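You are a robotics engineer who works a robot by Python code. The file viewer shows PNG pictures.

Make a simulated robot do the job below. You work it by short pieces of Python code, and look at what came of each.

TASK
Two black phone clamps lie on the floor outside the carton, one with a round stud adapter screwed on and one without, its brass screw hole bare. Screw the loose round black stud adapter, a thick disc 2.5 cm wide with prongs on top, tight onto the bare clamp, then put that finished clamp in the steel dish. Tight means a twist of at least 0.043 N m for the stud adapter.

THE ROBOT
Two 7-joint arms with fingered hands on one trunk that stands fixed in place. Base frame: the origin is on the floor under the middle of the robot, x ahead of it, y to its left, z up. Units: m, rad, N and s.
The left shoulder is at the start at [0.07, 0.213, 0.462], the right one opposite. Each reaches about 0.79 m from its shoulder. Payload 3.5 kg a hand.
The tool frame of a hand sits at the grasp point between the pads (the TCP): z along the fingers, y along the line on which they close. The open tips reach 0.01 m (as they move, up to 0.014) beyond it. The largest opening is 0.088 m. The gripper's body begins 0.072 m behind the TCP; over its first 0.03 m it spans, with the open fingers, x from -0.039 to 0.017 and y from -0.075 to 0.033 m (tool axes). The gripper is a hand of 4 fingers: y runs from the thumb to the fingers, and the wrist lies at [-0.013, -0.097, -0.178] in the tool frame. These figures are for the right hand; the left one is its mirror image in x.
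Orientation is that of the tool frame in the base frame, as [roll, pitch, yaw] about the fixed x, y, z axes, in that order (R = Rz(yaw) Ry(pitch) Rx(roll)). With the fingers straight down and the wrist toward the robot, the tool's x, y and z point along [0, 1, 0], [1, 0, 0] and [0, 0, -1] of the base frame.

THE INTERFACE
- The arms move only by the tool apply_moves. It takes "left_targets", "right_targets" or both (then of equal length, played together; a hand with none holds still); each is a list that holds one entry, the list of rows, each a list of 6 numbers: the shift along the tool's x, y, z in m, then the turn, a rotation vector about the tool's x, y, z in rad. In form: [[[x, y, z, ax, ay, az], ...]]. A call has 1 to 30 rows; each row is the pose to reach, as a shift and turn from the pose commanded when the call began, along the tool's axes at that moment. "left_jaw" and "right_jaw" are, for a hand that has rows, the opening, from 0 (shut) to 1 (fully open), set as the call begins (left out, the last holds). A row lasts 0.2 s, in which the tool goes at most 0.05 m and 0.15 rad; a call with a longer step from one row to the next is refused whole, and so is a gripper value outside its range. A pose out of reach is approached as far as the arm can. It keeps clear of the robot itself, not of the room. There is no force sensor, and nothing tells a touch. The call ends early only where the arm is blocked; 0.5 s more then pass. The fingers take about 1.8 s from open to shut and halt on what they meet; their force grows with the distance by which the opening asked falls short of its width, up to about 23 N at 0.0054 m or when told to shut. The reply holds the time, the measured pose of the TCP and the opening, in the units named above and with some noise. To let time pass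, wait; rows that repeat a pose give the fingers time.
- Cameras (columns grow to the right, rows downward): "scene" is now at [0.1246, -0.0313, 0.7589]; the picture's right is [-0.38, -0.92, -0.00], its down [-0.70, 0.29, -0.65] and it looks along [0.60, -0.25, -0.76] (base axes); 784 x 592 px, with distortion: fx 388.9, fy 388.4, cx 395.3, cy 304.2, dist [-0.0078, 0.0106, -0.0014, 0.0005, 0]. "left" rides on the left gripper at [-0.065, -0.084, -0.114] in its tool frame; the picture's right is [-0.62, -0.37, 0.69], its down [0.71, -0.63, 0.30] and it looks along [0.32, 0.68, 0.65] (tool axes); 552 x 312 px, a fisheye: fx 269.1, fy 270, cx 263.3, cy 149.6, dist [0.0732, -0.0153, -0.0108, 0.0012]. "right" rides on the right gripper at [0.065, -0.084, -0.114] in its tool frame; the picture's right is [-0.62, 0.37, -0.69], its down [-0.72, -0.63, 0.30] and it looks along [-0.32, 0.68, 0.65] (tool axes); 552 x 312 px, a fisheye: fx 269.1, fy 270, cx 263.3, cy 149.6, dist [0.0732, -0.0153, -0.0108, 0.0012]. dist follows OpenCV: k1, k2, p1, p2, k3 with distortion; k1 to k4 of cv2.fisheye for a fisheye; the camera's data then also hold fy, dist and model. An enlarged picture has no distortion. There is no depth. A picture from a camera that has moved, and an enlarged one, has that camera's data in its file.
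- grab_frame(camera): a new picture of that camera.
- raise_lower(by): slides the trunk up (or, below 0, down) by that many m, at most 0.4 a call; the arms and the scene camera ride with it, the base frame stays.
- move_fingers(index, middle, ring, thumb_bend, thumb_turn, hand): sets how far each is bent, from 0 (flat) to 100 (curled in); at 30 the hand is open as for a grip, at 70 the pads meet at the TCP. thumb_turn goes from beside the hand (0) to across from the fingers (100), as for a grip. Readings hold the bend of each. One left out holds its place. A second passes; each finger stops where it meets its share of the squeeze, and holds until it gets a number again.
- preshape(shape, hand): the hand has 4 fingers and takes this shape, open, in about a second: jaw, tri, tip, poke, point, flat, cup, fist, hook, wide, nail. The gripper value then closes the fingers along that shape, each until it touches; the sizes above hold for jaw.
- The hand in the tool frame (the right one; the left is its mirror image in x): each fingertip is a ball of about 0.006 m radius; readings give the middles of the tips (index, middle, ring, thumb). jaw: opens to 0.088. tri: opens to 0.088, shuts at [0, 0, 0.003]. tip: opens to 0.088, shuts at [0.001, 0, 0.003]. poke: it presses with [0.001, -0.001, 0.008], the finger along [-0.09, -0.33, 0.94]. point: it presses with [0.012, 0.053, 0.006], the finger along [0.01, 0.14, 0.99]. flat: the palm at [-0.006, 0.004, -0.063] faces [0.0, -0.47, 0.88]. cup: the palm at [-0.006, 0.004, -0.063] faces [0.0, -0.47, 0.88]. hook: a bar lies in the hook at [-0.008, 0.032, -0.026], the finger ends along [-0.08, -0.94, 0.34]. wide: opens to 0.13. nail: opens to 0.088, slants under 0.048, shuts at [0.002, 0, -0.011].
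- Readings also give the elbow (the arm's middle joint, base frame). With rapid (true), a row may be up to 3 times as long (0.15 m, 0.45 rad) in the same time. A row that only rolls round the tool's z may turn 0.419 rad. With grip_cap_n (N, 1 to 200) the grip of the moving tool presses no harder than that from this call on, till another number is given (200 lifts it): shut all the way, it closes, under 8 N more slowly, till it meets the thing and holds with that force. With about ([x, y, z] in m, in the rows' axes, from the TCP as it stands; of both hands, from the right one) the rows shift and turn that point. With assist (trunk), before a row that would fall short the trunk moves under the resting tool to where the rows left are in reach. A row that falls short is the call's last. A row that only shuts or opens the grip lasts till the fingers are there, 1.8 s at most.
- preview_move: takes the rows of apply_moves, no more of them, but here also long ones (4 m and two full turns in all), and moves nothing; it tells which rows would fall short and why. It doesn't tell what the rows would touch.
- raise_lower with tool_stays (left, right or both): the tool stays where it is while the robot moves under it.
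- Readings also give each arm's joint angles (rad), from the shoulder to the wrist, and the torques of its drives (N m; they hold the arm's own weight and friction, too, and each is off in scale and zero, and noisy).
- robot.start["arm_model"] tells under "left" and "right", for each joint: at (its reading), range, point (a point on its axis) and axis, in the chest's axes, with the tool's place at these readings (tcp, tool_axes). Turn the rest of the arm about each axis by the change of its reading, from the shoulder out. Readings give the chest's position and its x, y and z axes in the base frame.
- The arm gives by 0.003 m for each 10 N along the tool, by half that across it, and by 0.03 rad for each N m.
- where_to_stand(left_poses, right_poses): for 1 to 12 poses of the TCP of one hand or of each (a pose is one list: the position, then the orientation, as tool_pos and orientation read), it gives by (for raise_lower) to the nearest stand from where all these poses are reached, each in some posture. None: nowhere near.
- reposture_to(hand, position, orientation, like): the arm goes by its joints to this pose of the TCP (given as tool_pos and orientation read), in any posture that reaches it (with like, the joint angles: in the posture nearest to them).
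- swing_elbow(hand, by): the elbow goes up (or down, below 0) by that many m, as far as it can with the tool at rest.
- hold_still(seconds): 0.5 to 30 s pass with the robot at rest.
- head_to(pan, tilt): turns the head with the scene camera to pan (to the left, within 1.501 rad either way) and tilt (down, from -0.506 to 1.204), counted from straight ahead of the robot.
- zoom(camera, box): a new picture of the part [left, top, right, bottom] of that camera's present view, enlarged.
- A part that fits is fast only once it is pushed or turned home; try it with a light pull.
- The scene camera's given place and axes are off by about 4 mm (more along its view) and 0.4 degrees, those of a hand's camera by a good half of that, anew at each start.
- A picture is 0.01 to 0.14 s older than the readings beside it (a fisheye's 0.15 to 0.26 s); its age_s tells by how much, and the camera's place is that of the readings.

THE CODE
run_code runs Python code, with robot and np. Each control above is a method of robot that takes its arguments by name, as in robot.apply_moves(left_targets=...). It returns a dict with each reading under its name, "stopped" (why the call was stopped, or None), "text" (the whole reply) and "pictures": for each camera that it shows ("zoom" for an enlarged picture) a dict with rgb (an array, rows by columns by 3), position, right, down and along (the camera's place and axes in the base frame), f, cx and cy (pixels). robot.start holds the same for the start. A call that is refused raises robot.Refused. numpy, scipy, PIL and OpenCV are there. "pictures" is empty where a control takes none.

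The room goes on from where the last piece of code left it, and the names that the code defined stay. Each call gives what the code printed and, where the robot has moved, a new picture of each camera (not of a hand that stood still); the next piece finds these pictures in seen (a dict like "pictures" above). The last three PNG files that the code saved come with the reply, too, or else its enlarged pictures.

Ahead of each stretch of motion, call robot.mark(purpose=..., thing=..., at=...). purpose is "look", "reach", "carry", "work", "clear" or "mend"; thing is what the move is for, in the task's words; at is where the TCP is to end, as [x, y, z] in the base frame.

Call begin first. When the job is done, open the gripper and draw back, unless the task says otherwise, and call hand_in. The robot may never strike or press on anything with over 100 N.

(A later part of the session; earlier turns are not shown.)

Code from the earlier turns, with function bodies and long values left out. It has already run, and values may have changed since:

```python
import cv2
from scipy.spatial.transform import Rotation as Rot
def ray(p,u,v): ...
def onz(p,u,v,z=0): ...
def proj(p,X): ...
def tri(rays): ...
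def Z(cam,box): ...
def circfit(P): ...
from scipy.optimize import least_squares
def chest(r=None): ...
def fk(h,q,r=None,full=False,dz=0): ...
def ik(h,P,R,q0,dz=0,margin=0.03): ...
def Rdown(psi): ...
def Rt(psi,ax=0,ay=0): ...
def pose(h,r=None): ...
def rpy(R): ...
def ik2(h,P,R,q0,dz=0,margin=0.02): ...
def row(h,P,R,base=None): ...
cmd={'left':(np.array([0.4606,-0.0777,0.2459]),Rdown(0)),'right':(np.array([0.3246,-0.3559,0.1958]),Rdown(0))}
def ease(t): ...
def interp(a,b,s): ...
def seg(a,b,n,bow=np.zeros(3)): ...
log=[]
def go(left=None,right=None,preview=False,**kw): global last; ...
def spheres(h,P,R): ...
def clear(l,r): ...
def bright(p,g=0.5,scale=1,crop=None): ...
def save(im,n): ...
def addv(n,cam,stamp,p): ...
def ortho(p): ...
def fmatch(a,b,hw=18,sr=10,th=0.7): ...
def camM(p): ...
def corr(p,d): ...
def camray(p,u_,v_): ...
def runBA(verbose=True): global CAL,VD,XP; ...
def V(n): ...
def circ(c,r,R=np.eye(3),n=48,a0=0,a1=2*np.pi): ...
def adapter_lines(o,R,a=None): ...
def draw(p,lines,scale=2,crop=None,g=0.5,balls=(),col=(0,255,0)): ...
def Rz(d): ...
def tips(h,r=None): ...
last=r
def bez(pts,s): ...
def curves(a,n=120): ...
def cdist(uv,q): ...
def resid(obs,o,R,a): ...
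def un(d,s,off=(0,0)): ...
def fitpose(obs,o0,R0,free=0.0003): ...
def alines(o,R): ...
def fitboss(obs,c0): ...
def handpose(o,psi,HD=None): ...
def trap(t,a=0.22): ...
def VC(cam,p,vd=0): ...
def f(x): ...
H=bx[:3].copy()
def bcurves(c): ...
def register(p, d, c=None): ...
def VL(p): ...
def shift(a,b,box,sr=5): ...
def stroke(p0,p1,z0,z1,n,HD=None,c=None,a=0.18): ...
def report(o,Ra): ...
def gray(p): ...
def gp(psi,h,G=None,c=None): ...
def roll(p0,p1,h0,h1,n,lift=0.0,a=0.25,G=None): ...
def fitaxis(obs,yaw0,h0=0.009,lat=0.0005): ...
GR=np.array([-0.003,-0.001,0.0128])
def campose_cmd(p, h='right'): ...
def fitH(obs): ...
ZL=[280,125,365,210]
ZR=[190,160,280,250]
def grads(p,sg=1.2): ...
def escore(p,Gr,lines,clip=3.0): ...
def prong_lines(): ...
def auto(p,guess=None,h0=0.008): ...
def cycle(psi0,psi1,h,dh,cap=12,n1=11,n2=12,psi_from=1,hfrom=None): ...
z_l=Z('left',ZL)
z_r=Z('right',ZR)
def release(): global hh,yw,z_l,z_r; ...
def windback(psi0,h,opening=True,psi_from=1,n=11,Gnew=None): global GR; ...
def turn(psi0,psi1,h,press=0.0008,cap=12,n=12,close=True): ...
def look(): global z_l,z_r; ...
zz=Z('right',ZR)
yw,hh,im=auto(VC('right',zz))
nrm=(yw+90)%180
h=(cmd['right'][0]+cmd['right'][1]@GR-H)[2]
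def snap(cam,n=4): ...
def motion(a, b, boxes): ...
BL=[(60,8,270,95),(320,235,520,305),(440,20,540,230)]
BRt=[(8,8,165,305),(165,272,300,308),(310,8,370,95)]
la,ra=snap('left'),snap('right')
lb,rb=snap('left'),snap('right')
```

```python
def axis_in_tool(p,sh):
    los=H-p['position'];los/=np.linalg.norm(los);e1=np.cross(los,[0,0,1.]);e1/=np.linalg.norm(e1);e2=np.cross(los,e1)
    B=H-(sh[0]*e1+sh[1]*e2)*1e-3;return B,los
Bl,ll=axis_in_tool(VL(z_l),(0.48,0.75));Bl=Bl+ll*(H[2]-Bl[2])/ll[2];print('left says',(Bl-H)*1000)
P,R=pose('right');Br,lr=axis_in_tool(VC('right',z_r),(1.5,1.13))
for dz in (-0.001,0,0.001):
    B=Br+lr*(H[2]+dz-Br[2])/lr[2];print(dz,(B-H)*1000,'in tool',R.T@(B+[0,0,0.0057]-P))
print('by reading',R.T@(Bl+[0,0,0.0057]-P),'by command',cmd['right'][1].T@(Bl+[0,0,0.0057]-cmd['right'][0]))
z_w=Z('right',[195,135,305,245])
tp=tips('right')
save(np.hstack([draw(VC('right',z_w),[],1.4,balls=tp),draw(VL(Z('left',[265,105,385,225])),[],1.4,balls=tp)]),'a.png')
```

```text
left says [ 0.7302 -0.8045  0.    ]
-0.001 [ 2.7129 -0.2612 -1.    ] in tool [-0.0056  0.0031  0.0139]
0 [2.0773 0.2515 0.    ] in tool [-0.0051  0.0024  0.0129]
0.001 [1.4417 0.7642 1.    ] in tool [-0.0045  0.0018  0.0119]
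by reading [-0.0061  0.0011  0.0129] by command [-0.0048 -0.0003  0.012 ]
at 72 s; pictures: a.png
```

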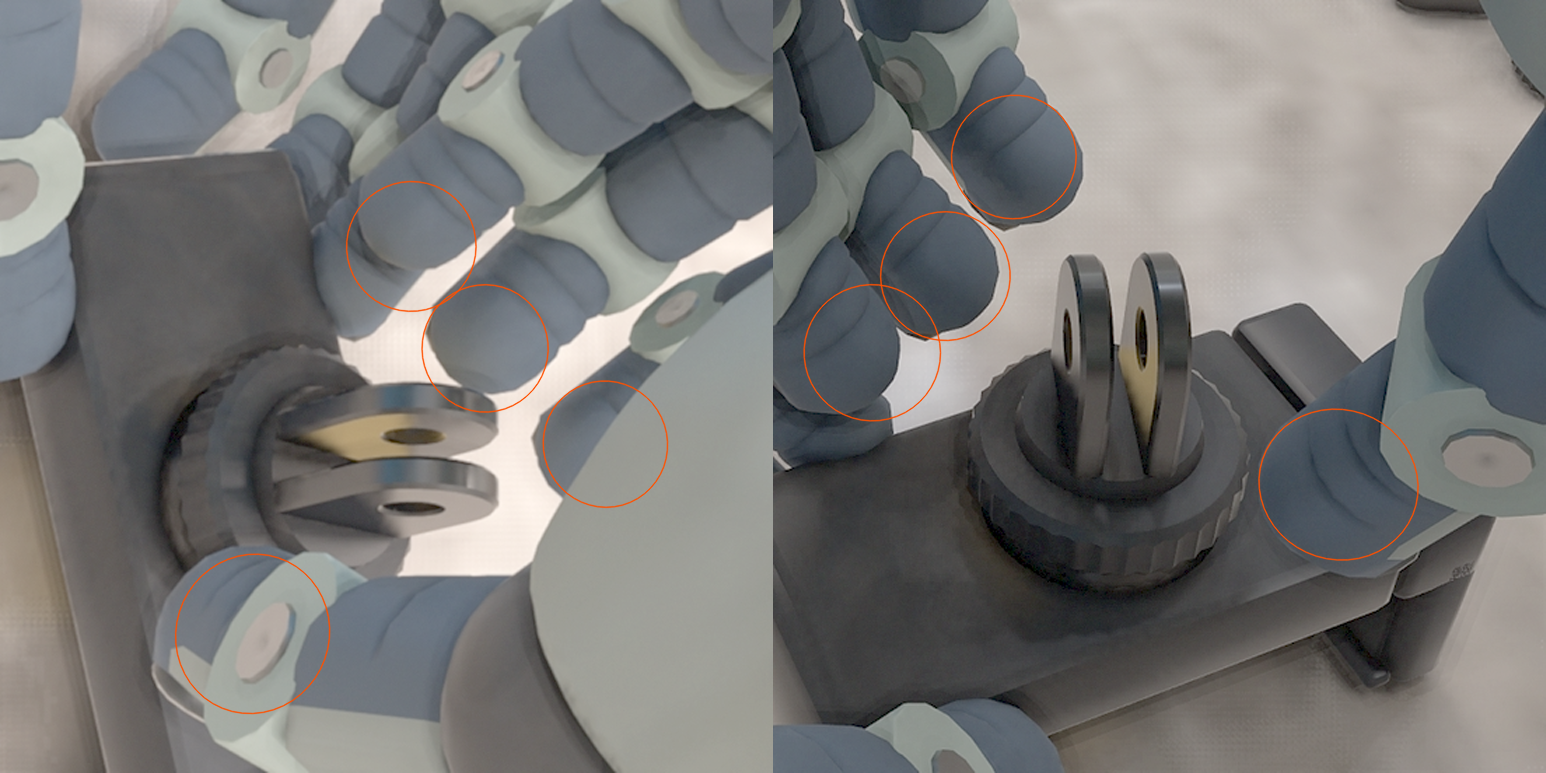

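```python
AX=H+[0.0021,-0.0015,0];GR=np.array([-0.0043,-0.0005,0.0125])
a0=cmd['right'];a1=gp(37,0.0057)
tr=[interp(a0,a1,s) for s in (0.12,0.35,0.57,0.8,0.95,1)]
robot.mark(purpose='reach',thing='stud adapter (firm grip to tighten it)',at=list(map(float,a1[0])))
r=go([cmd['left']],tr,left_jaw=0.2,grip_cap_n=200)
print(r['left_fingertips'])
z_l0=Z('left',ZL);y0=auto(VL(z_l0))
l0,r0=snap('left'),snap('right')
r=robot.move_fingers(middle=85,thumb_bend=85,hand='right');last=r;log.append(r)
print(r['right_bend'],r['right_fingertips'],r['left_fingertips'],r['right_joint torques'])
look();save(np.hstack([y0[2],bright(z_l0,0.5,1.4)]),'a.png')
```

```text
left pos [ 0.4188 -0.2902  0.025 ] err mm [-0.5 -0.6 -0.3] rot err deg [0.01 0.17 0.05] open 0.0212 bend [59.0, 59.0, 68.0, 57.0, 100.0]
right pos [ 0.4007 -0.3061  0.0474] err mm [-1.6  1.1 -1.4] rot err deg [-0.02  0.03 -0.26] open 0.0287 bend [58.0, 58.0, 58.0, 56.0, 100.0]
stopped None clock 73.6 chest [0.0019, -0.0015, 0.4401]
[[-0.0051, 0.0189, 0.004], [0.0089, 0.018, 0.0028], [0.0226, 0.009, -0.0015], [-0.0004, -0.0207, 0.0032]]
boss shift mm [-0.77 -0.34] yaw 119.6 normal 29.6 height mm 6.06 side -0.01 score 0.64
[58.0, 68.0, 57.0, 68.0, 100.0] [[0.0053, 0.0195, 0.0026], [-0.0113, 0.0123, 0.0007], [-0.023, 0.0198, 0.0002], [0.005, -0.0012, -0.0012]] [[-0.0051, 0.0189, 0.004], [0.0107, 0.0187, 0.0029], [0.0226, 0.009, -0.0015], [0.0026, -0.0209, 0.0026]] [7.88, -3.47, 2.69, -0.48, -2.0, -0.04, 0.15]
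at 75 s; pictures: scene, right, b.png, a.png
```

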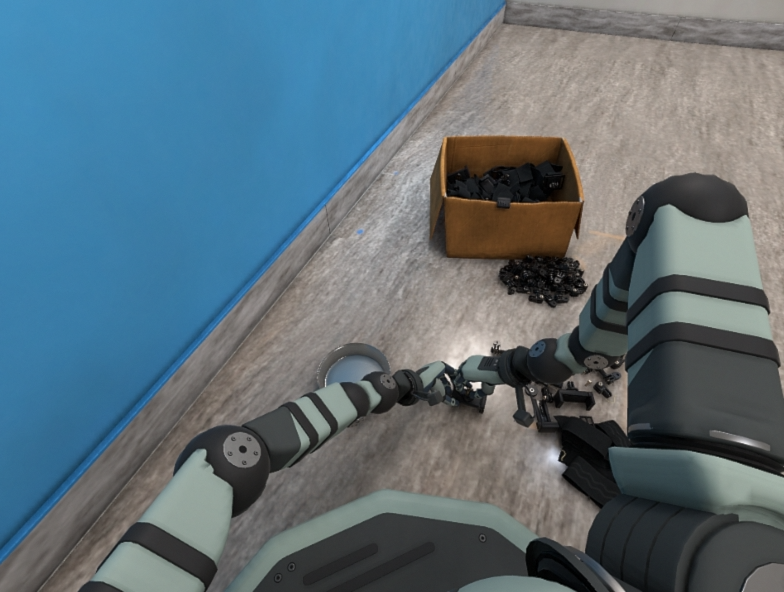

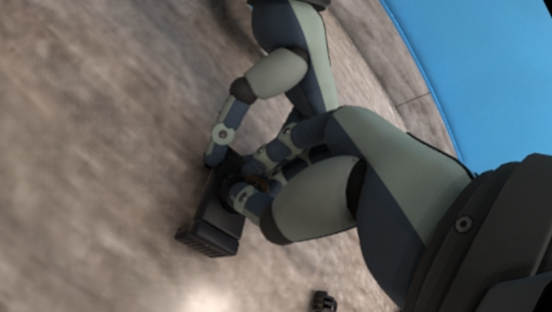

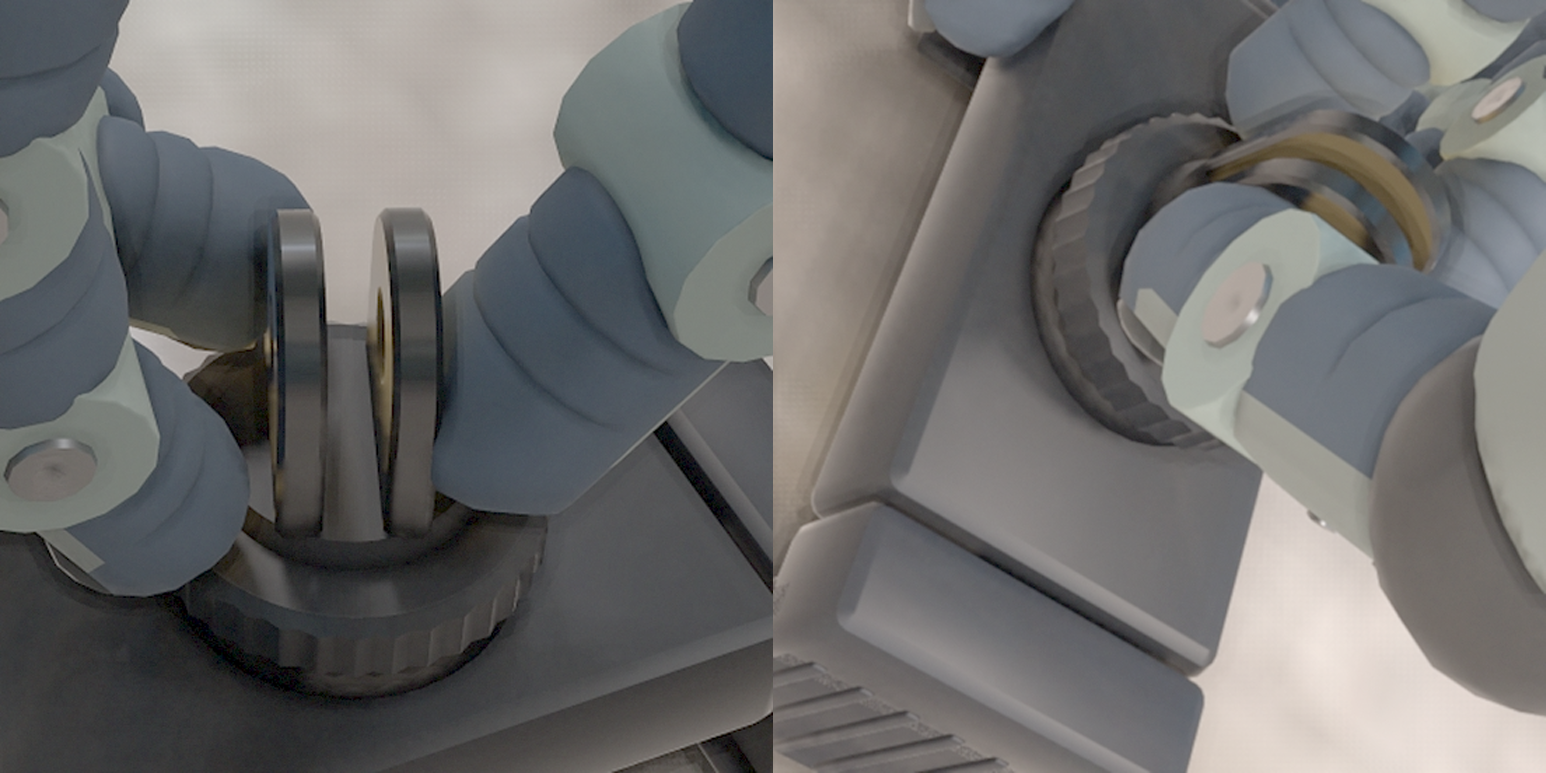

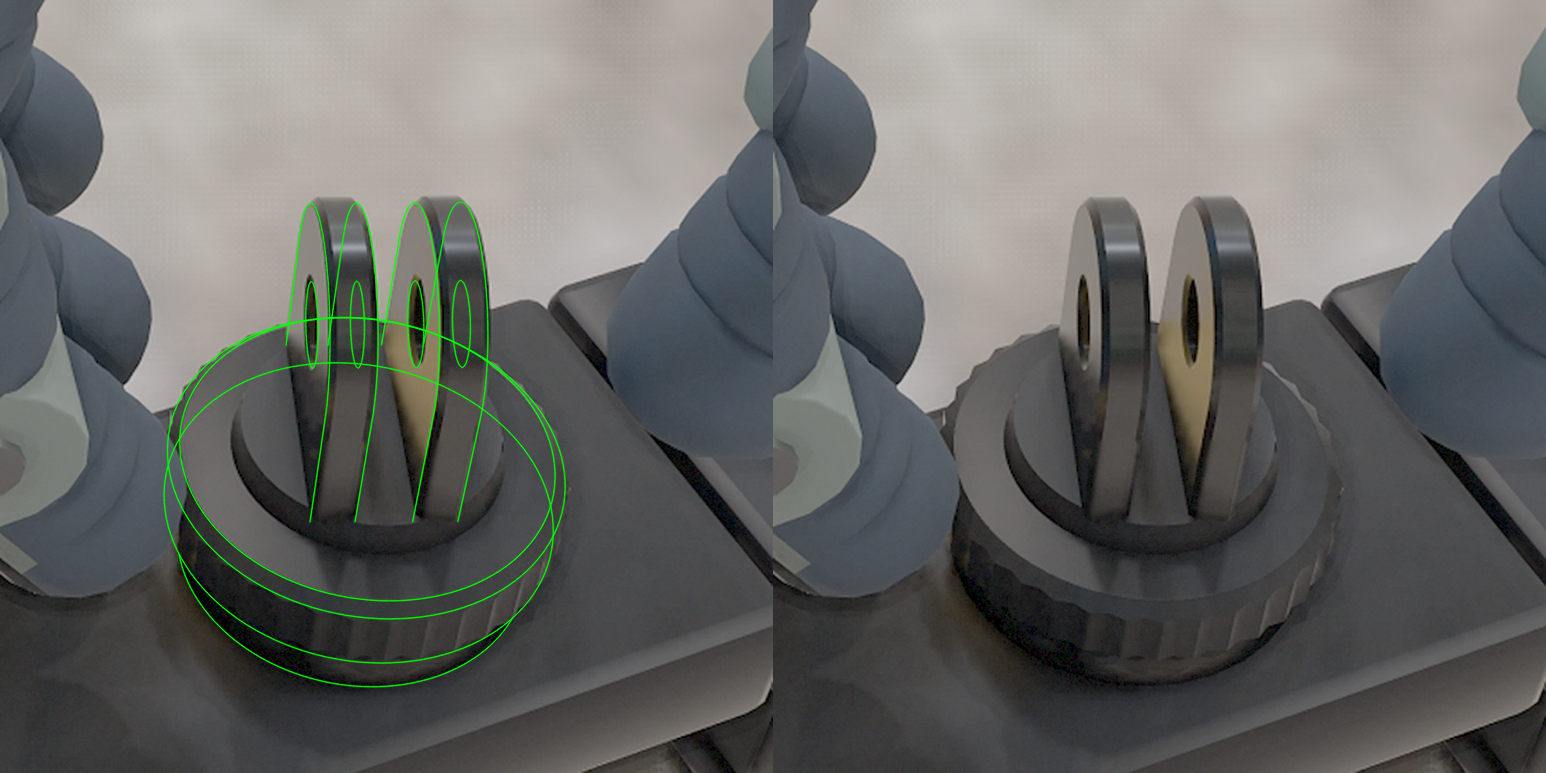

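```python
l1,r1=snap('left'),snap('right')
ml=motion(l0,l1,BL);mr=motion(r0,r1,[(8,8,165,305),(165,272,300,308)])
z_lw=Z('left',[255,125,390,260]);z_rw=Z('right',[165,135,295,265])
save(bright(z_lw,0.5,2),'a.png');save(bright(z_rw,0.5,2),'b.png')
def big(p): return cv2.resize(bright({'rgb':p['rgb']},0.5,1,(240,130,400,260)),None,fx=4.5,fy=4.5,interpolation=cv2.INTER_CUBIC)
A_,B_=big(l0),big(l1);save(np.hstack([A_,B_]),'c.png')
```

```text
n 187 shift mm [1.74 1.49 0.77] turn mrad [-0.02 -1.07 -1.13] rms 0.16
n 203 shift mm [-0.63 -0.87  0.23] turn mrad [-2.87  3.11  1.35] rms 0.19
at 75 s; pictures: a.png, b.png, c.png
```

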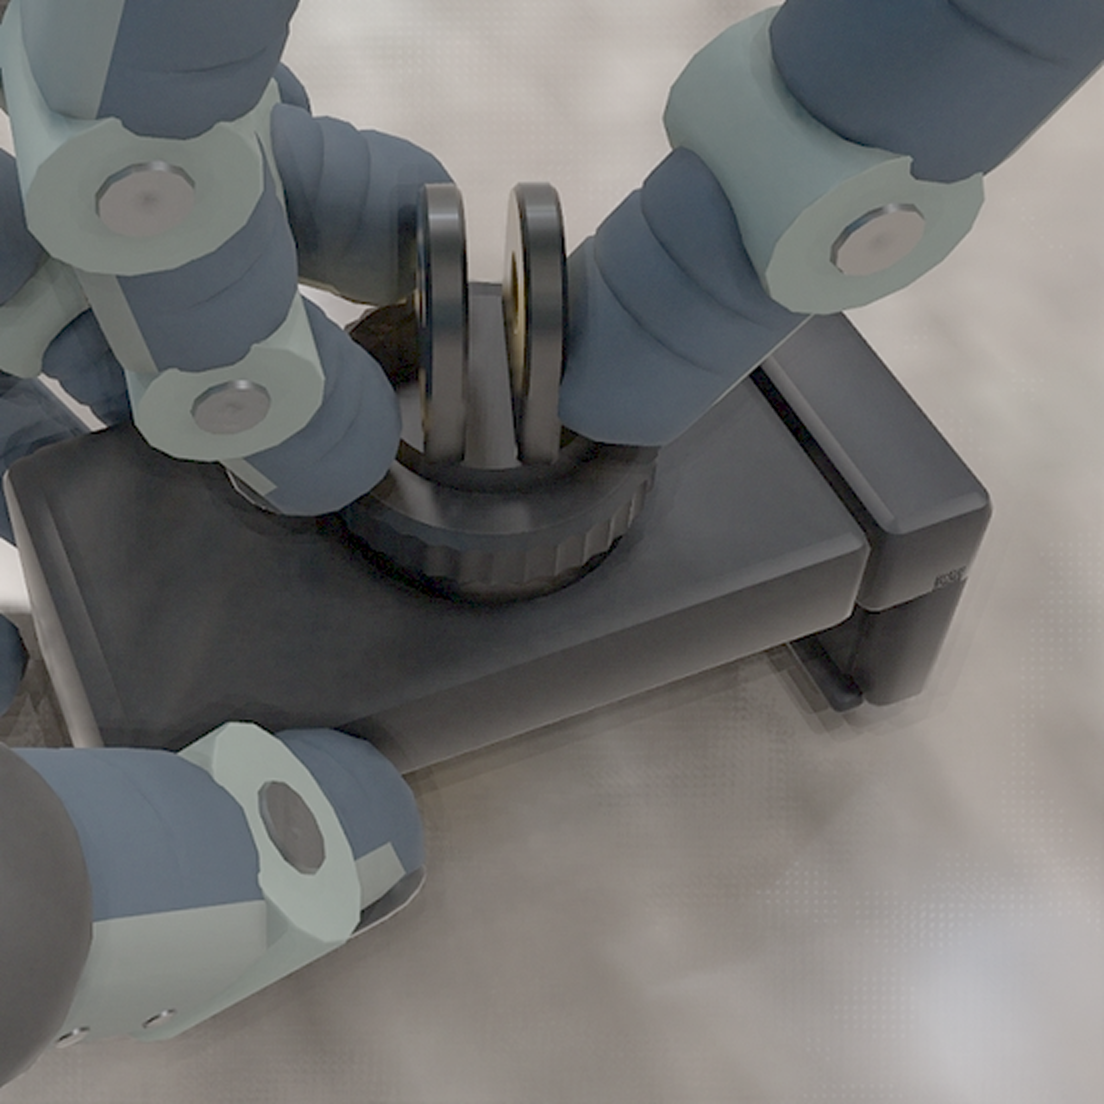

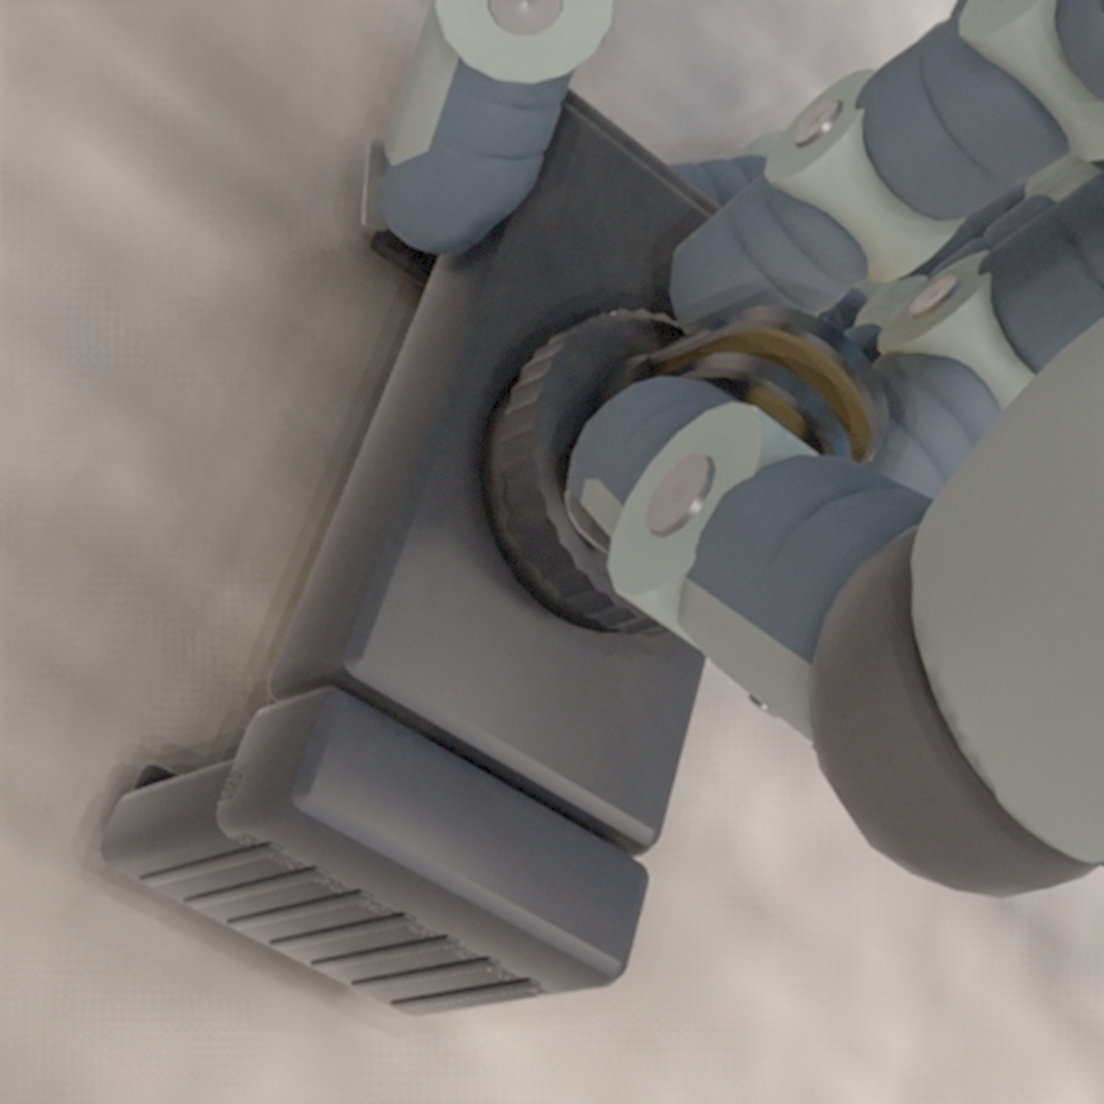

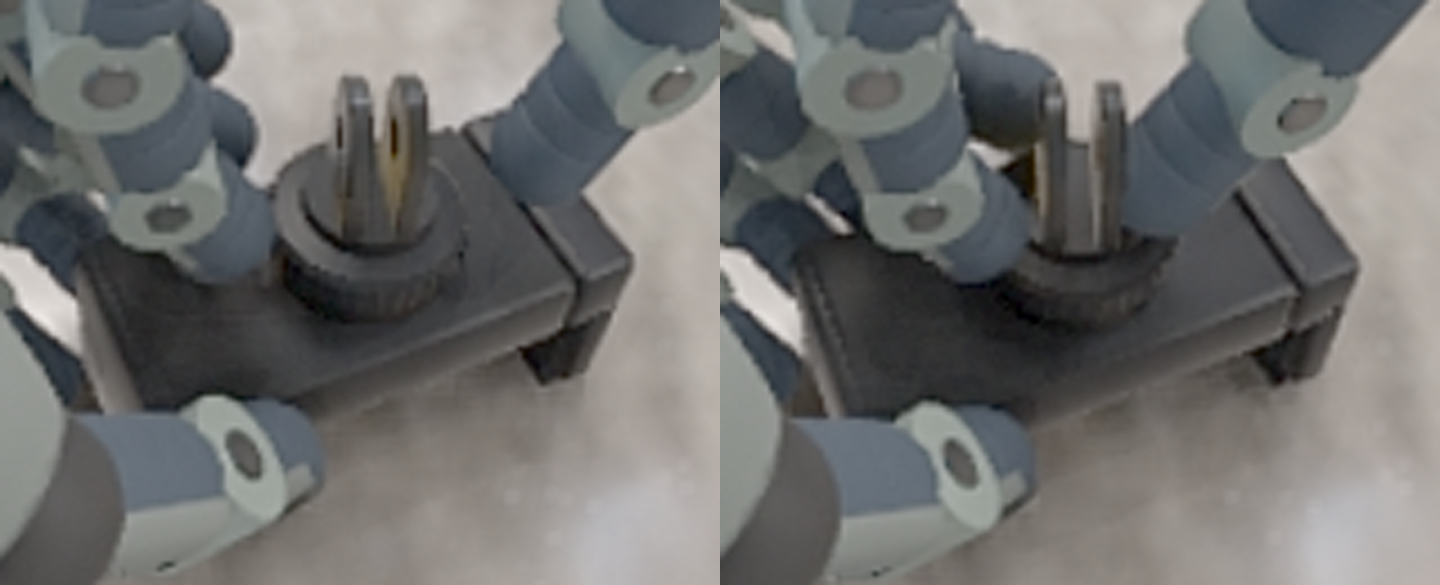

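```python
tr=roll(37,17,0.0057,0.0055,5,a=0.35)
robot.mark(purpose='work',thing='stud adapter (tighten)',at=list(map(float,tr[-1][0])))
r=go(None,tr);print(r['right_fingertips'],r['left_fingertips'],r['right_joint torques'])
l2=snap('left');motion(l0,l2,BL)
z_lw2=Z('left',[255,125,390,260]);z_rw2=Z('right',[165,135,295,265])
save(np.hstack([bright(z_lw,0.5,1.4),bright(z_lw2,0.5,1.4)]),'a.png');save(np.hstack([bright(z_rw,0.5,1.4),bright(z_rw2,0.5,1.4)]),'b.png')
```

```text
right pos [ 0.4006 -0.3059  0.0494] err mm [-3.1  0.7  0.8] rot err deg [-0.1   0.13 -0.14] open 0.0049 bend [55.0, 73.0, 58.0, 68.0, 100.0]
stopped None clock 76.4 chest [0.0015, -0.0012, 0.4402]
[[0.0046, 0.0215, 0.003], [-0.0086, 0.0031, -0.0042], [-0.023, 0.0198, 0.0002], [0.0018, 0.0043, -0.004]] [[-0.004, 0.0176, 0.0028], [0.009, 0.0191, 0.0024], [0.0226, 0.009, -0.0015], [-0.0021, -0.02, 0.0031]] [7.91, -4.86, 4.24, -1.51, -1.9, 0.19, 0.13]
n 84 shift mm [3.62 2.4  0.35] turn mrad [-0.54 -5.73  6.33] rms 0.23
at 76 s; pictures: scene, right, left, a.png, b.png
```

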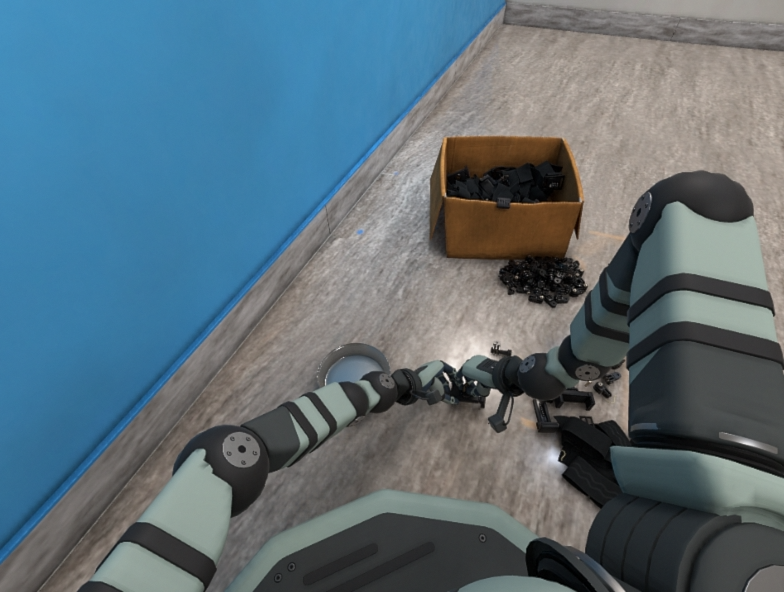

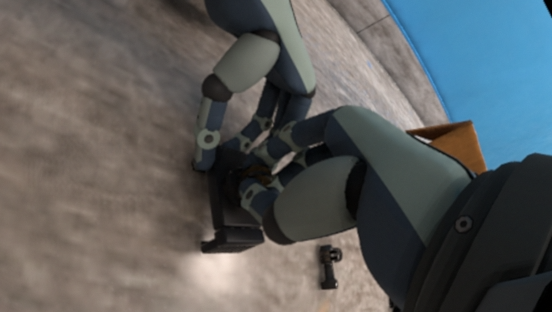

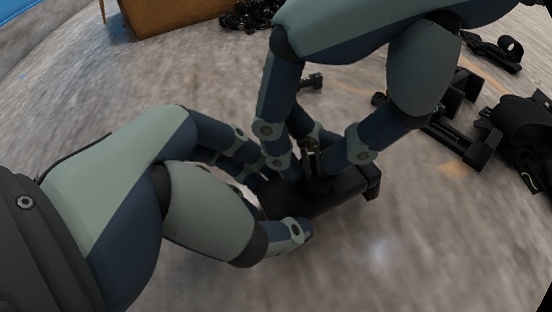

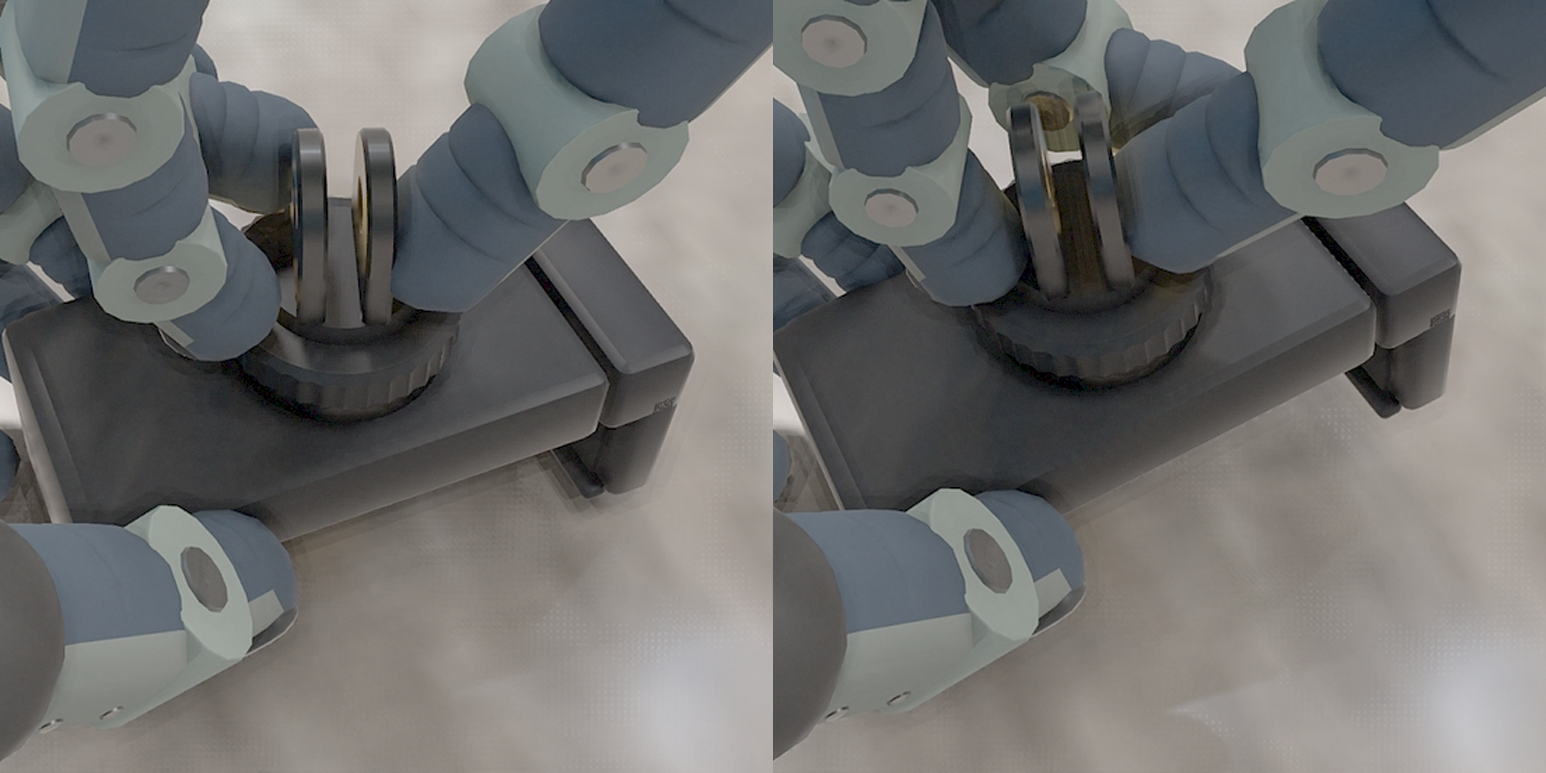

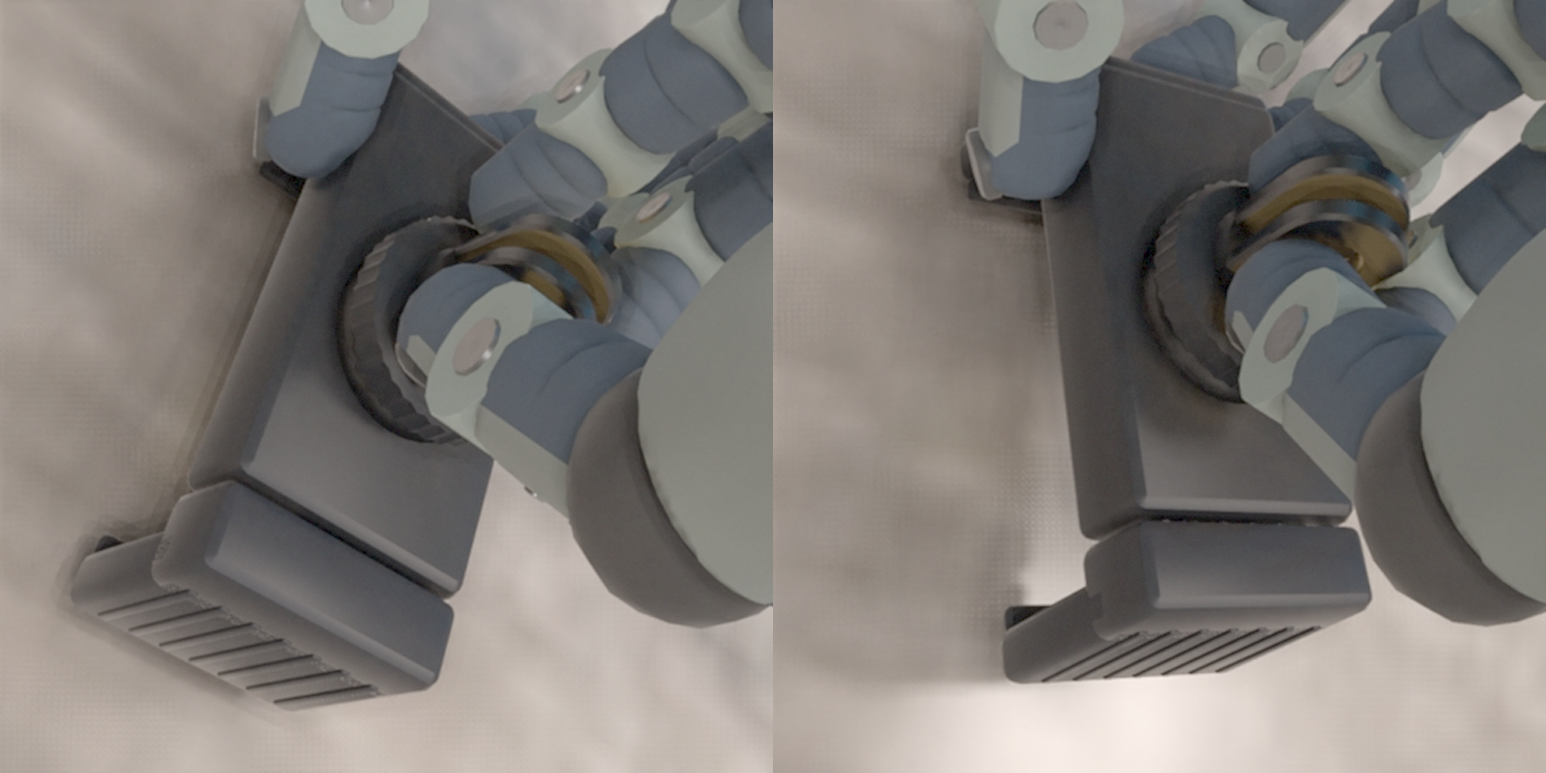

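```python
Pc,Rc=cmd['right']
robot.mark(purpose='clear',thing='stud adapter',at=list(map(float,Pc)))
r=go(None,[(Pc+Rc@[-0.001,0,0],Rc),(Pc+Rc@[-0.002,0,0],Rc),(Pc+Rc@[-0.002,0,0],Rc),(Pc+Rc@[-0.002,0,0],Rc)],right_jaw=0.36)
print(r['right_fingertips'],r['left_fingertips'],r['left_tool_pos'])
l3=snap('left');ml3=motion(l0,l3,BL)
z_lw3=Z('left',[255,125,390,260]);z_rw3=Z('right',[165,135,295,265]);z_l3_=Z('left',ZL)
save(bright(z_lw3,0.5,2),'a.png');save(bright(z_rw3,0.5,2),'b.png');save(np.hstack([bright(z_l0,0.5,1.4),bright(z_l3_,0.5,1.4)]),'c.png')
```

```text
right pos [ 0.4033 -0.3055  0.0489] err mm [-1.   3.1  0.3] rot err deg [-0.1   0.13 -0.14] open 0.031 bend [55.0, 56.0, 55.0, 56.0, 100.0]
stopped None clock 78.4 chest [0.0018, -0.0015, 0.4401]
[[0.0051, 0.0218, 0.004], [-0.0092, 0.0216, 0.0043], [-0.0228, 0.0233, 0.0005], [-0.0002, -0.0228, 0.0042]] [[-0.0049, 0.0184, 0.0036], [0.0102, 0.0182, 0.0023], [0.0226, 0.009, -0.0015], [-0.002, -0.02, 0.0029]] [0.4186, -0.2912, 0.0247]
n 193 shift mm [-0.01 -0.05  0.33] turn mrad [ 0.15 -0.65 -0.47] rms 0.1
at 78 s; pictures: scene, right, left, a.png, b.png, c.png
```

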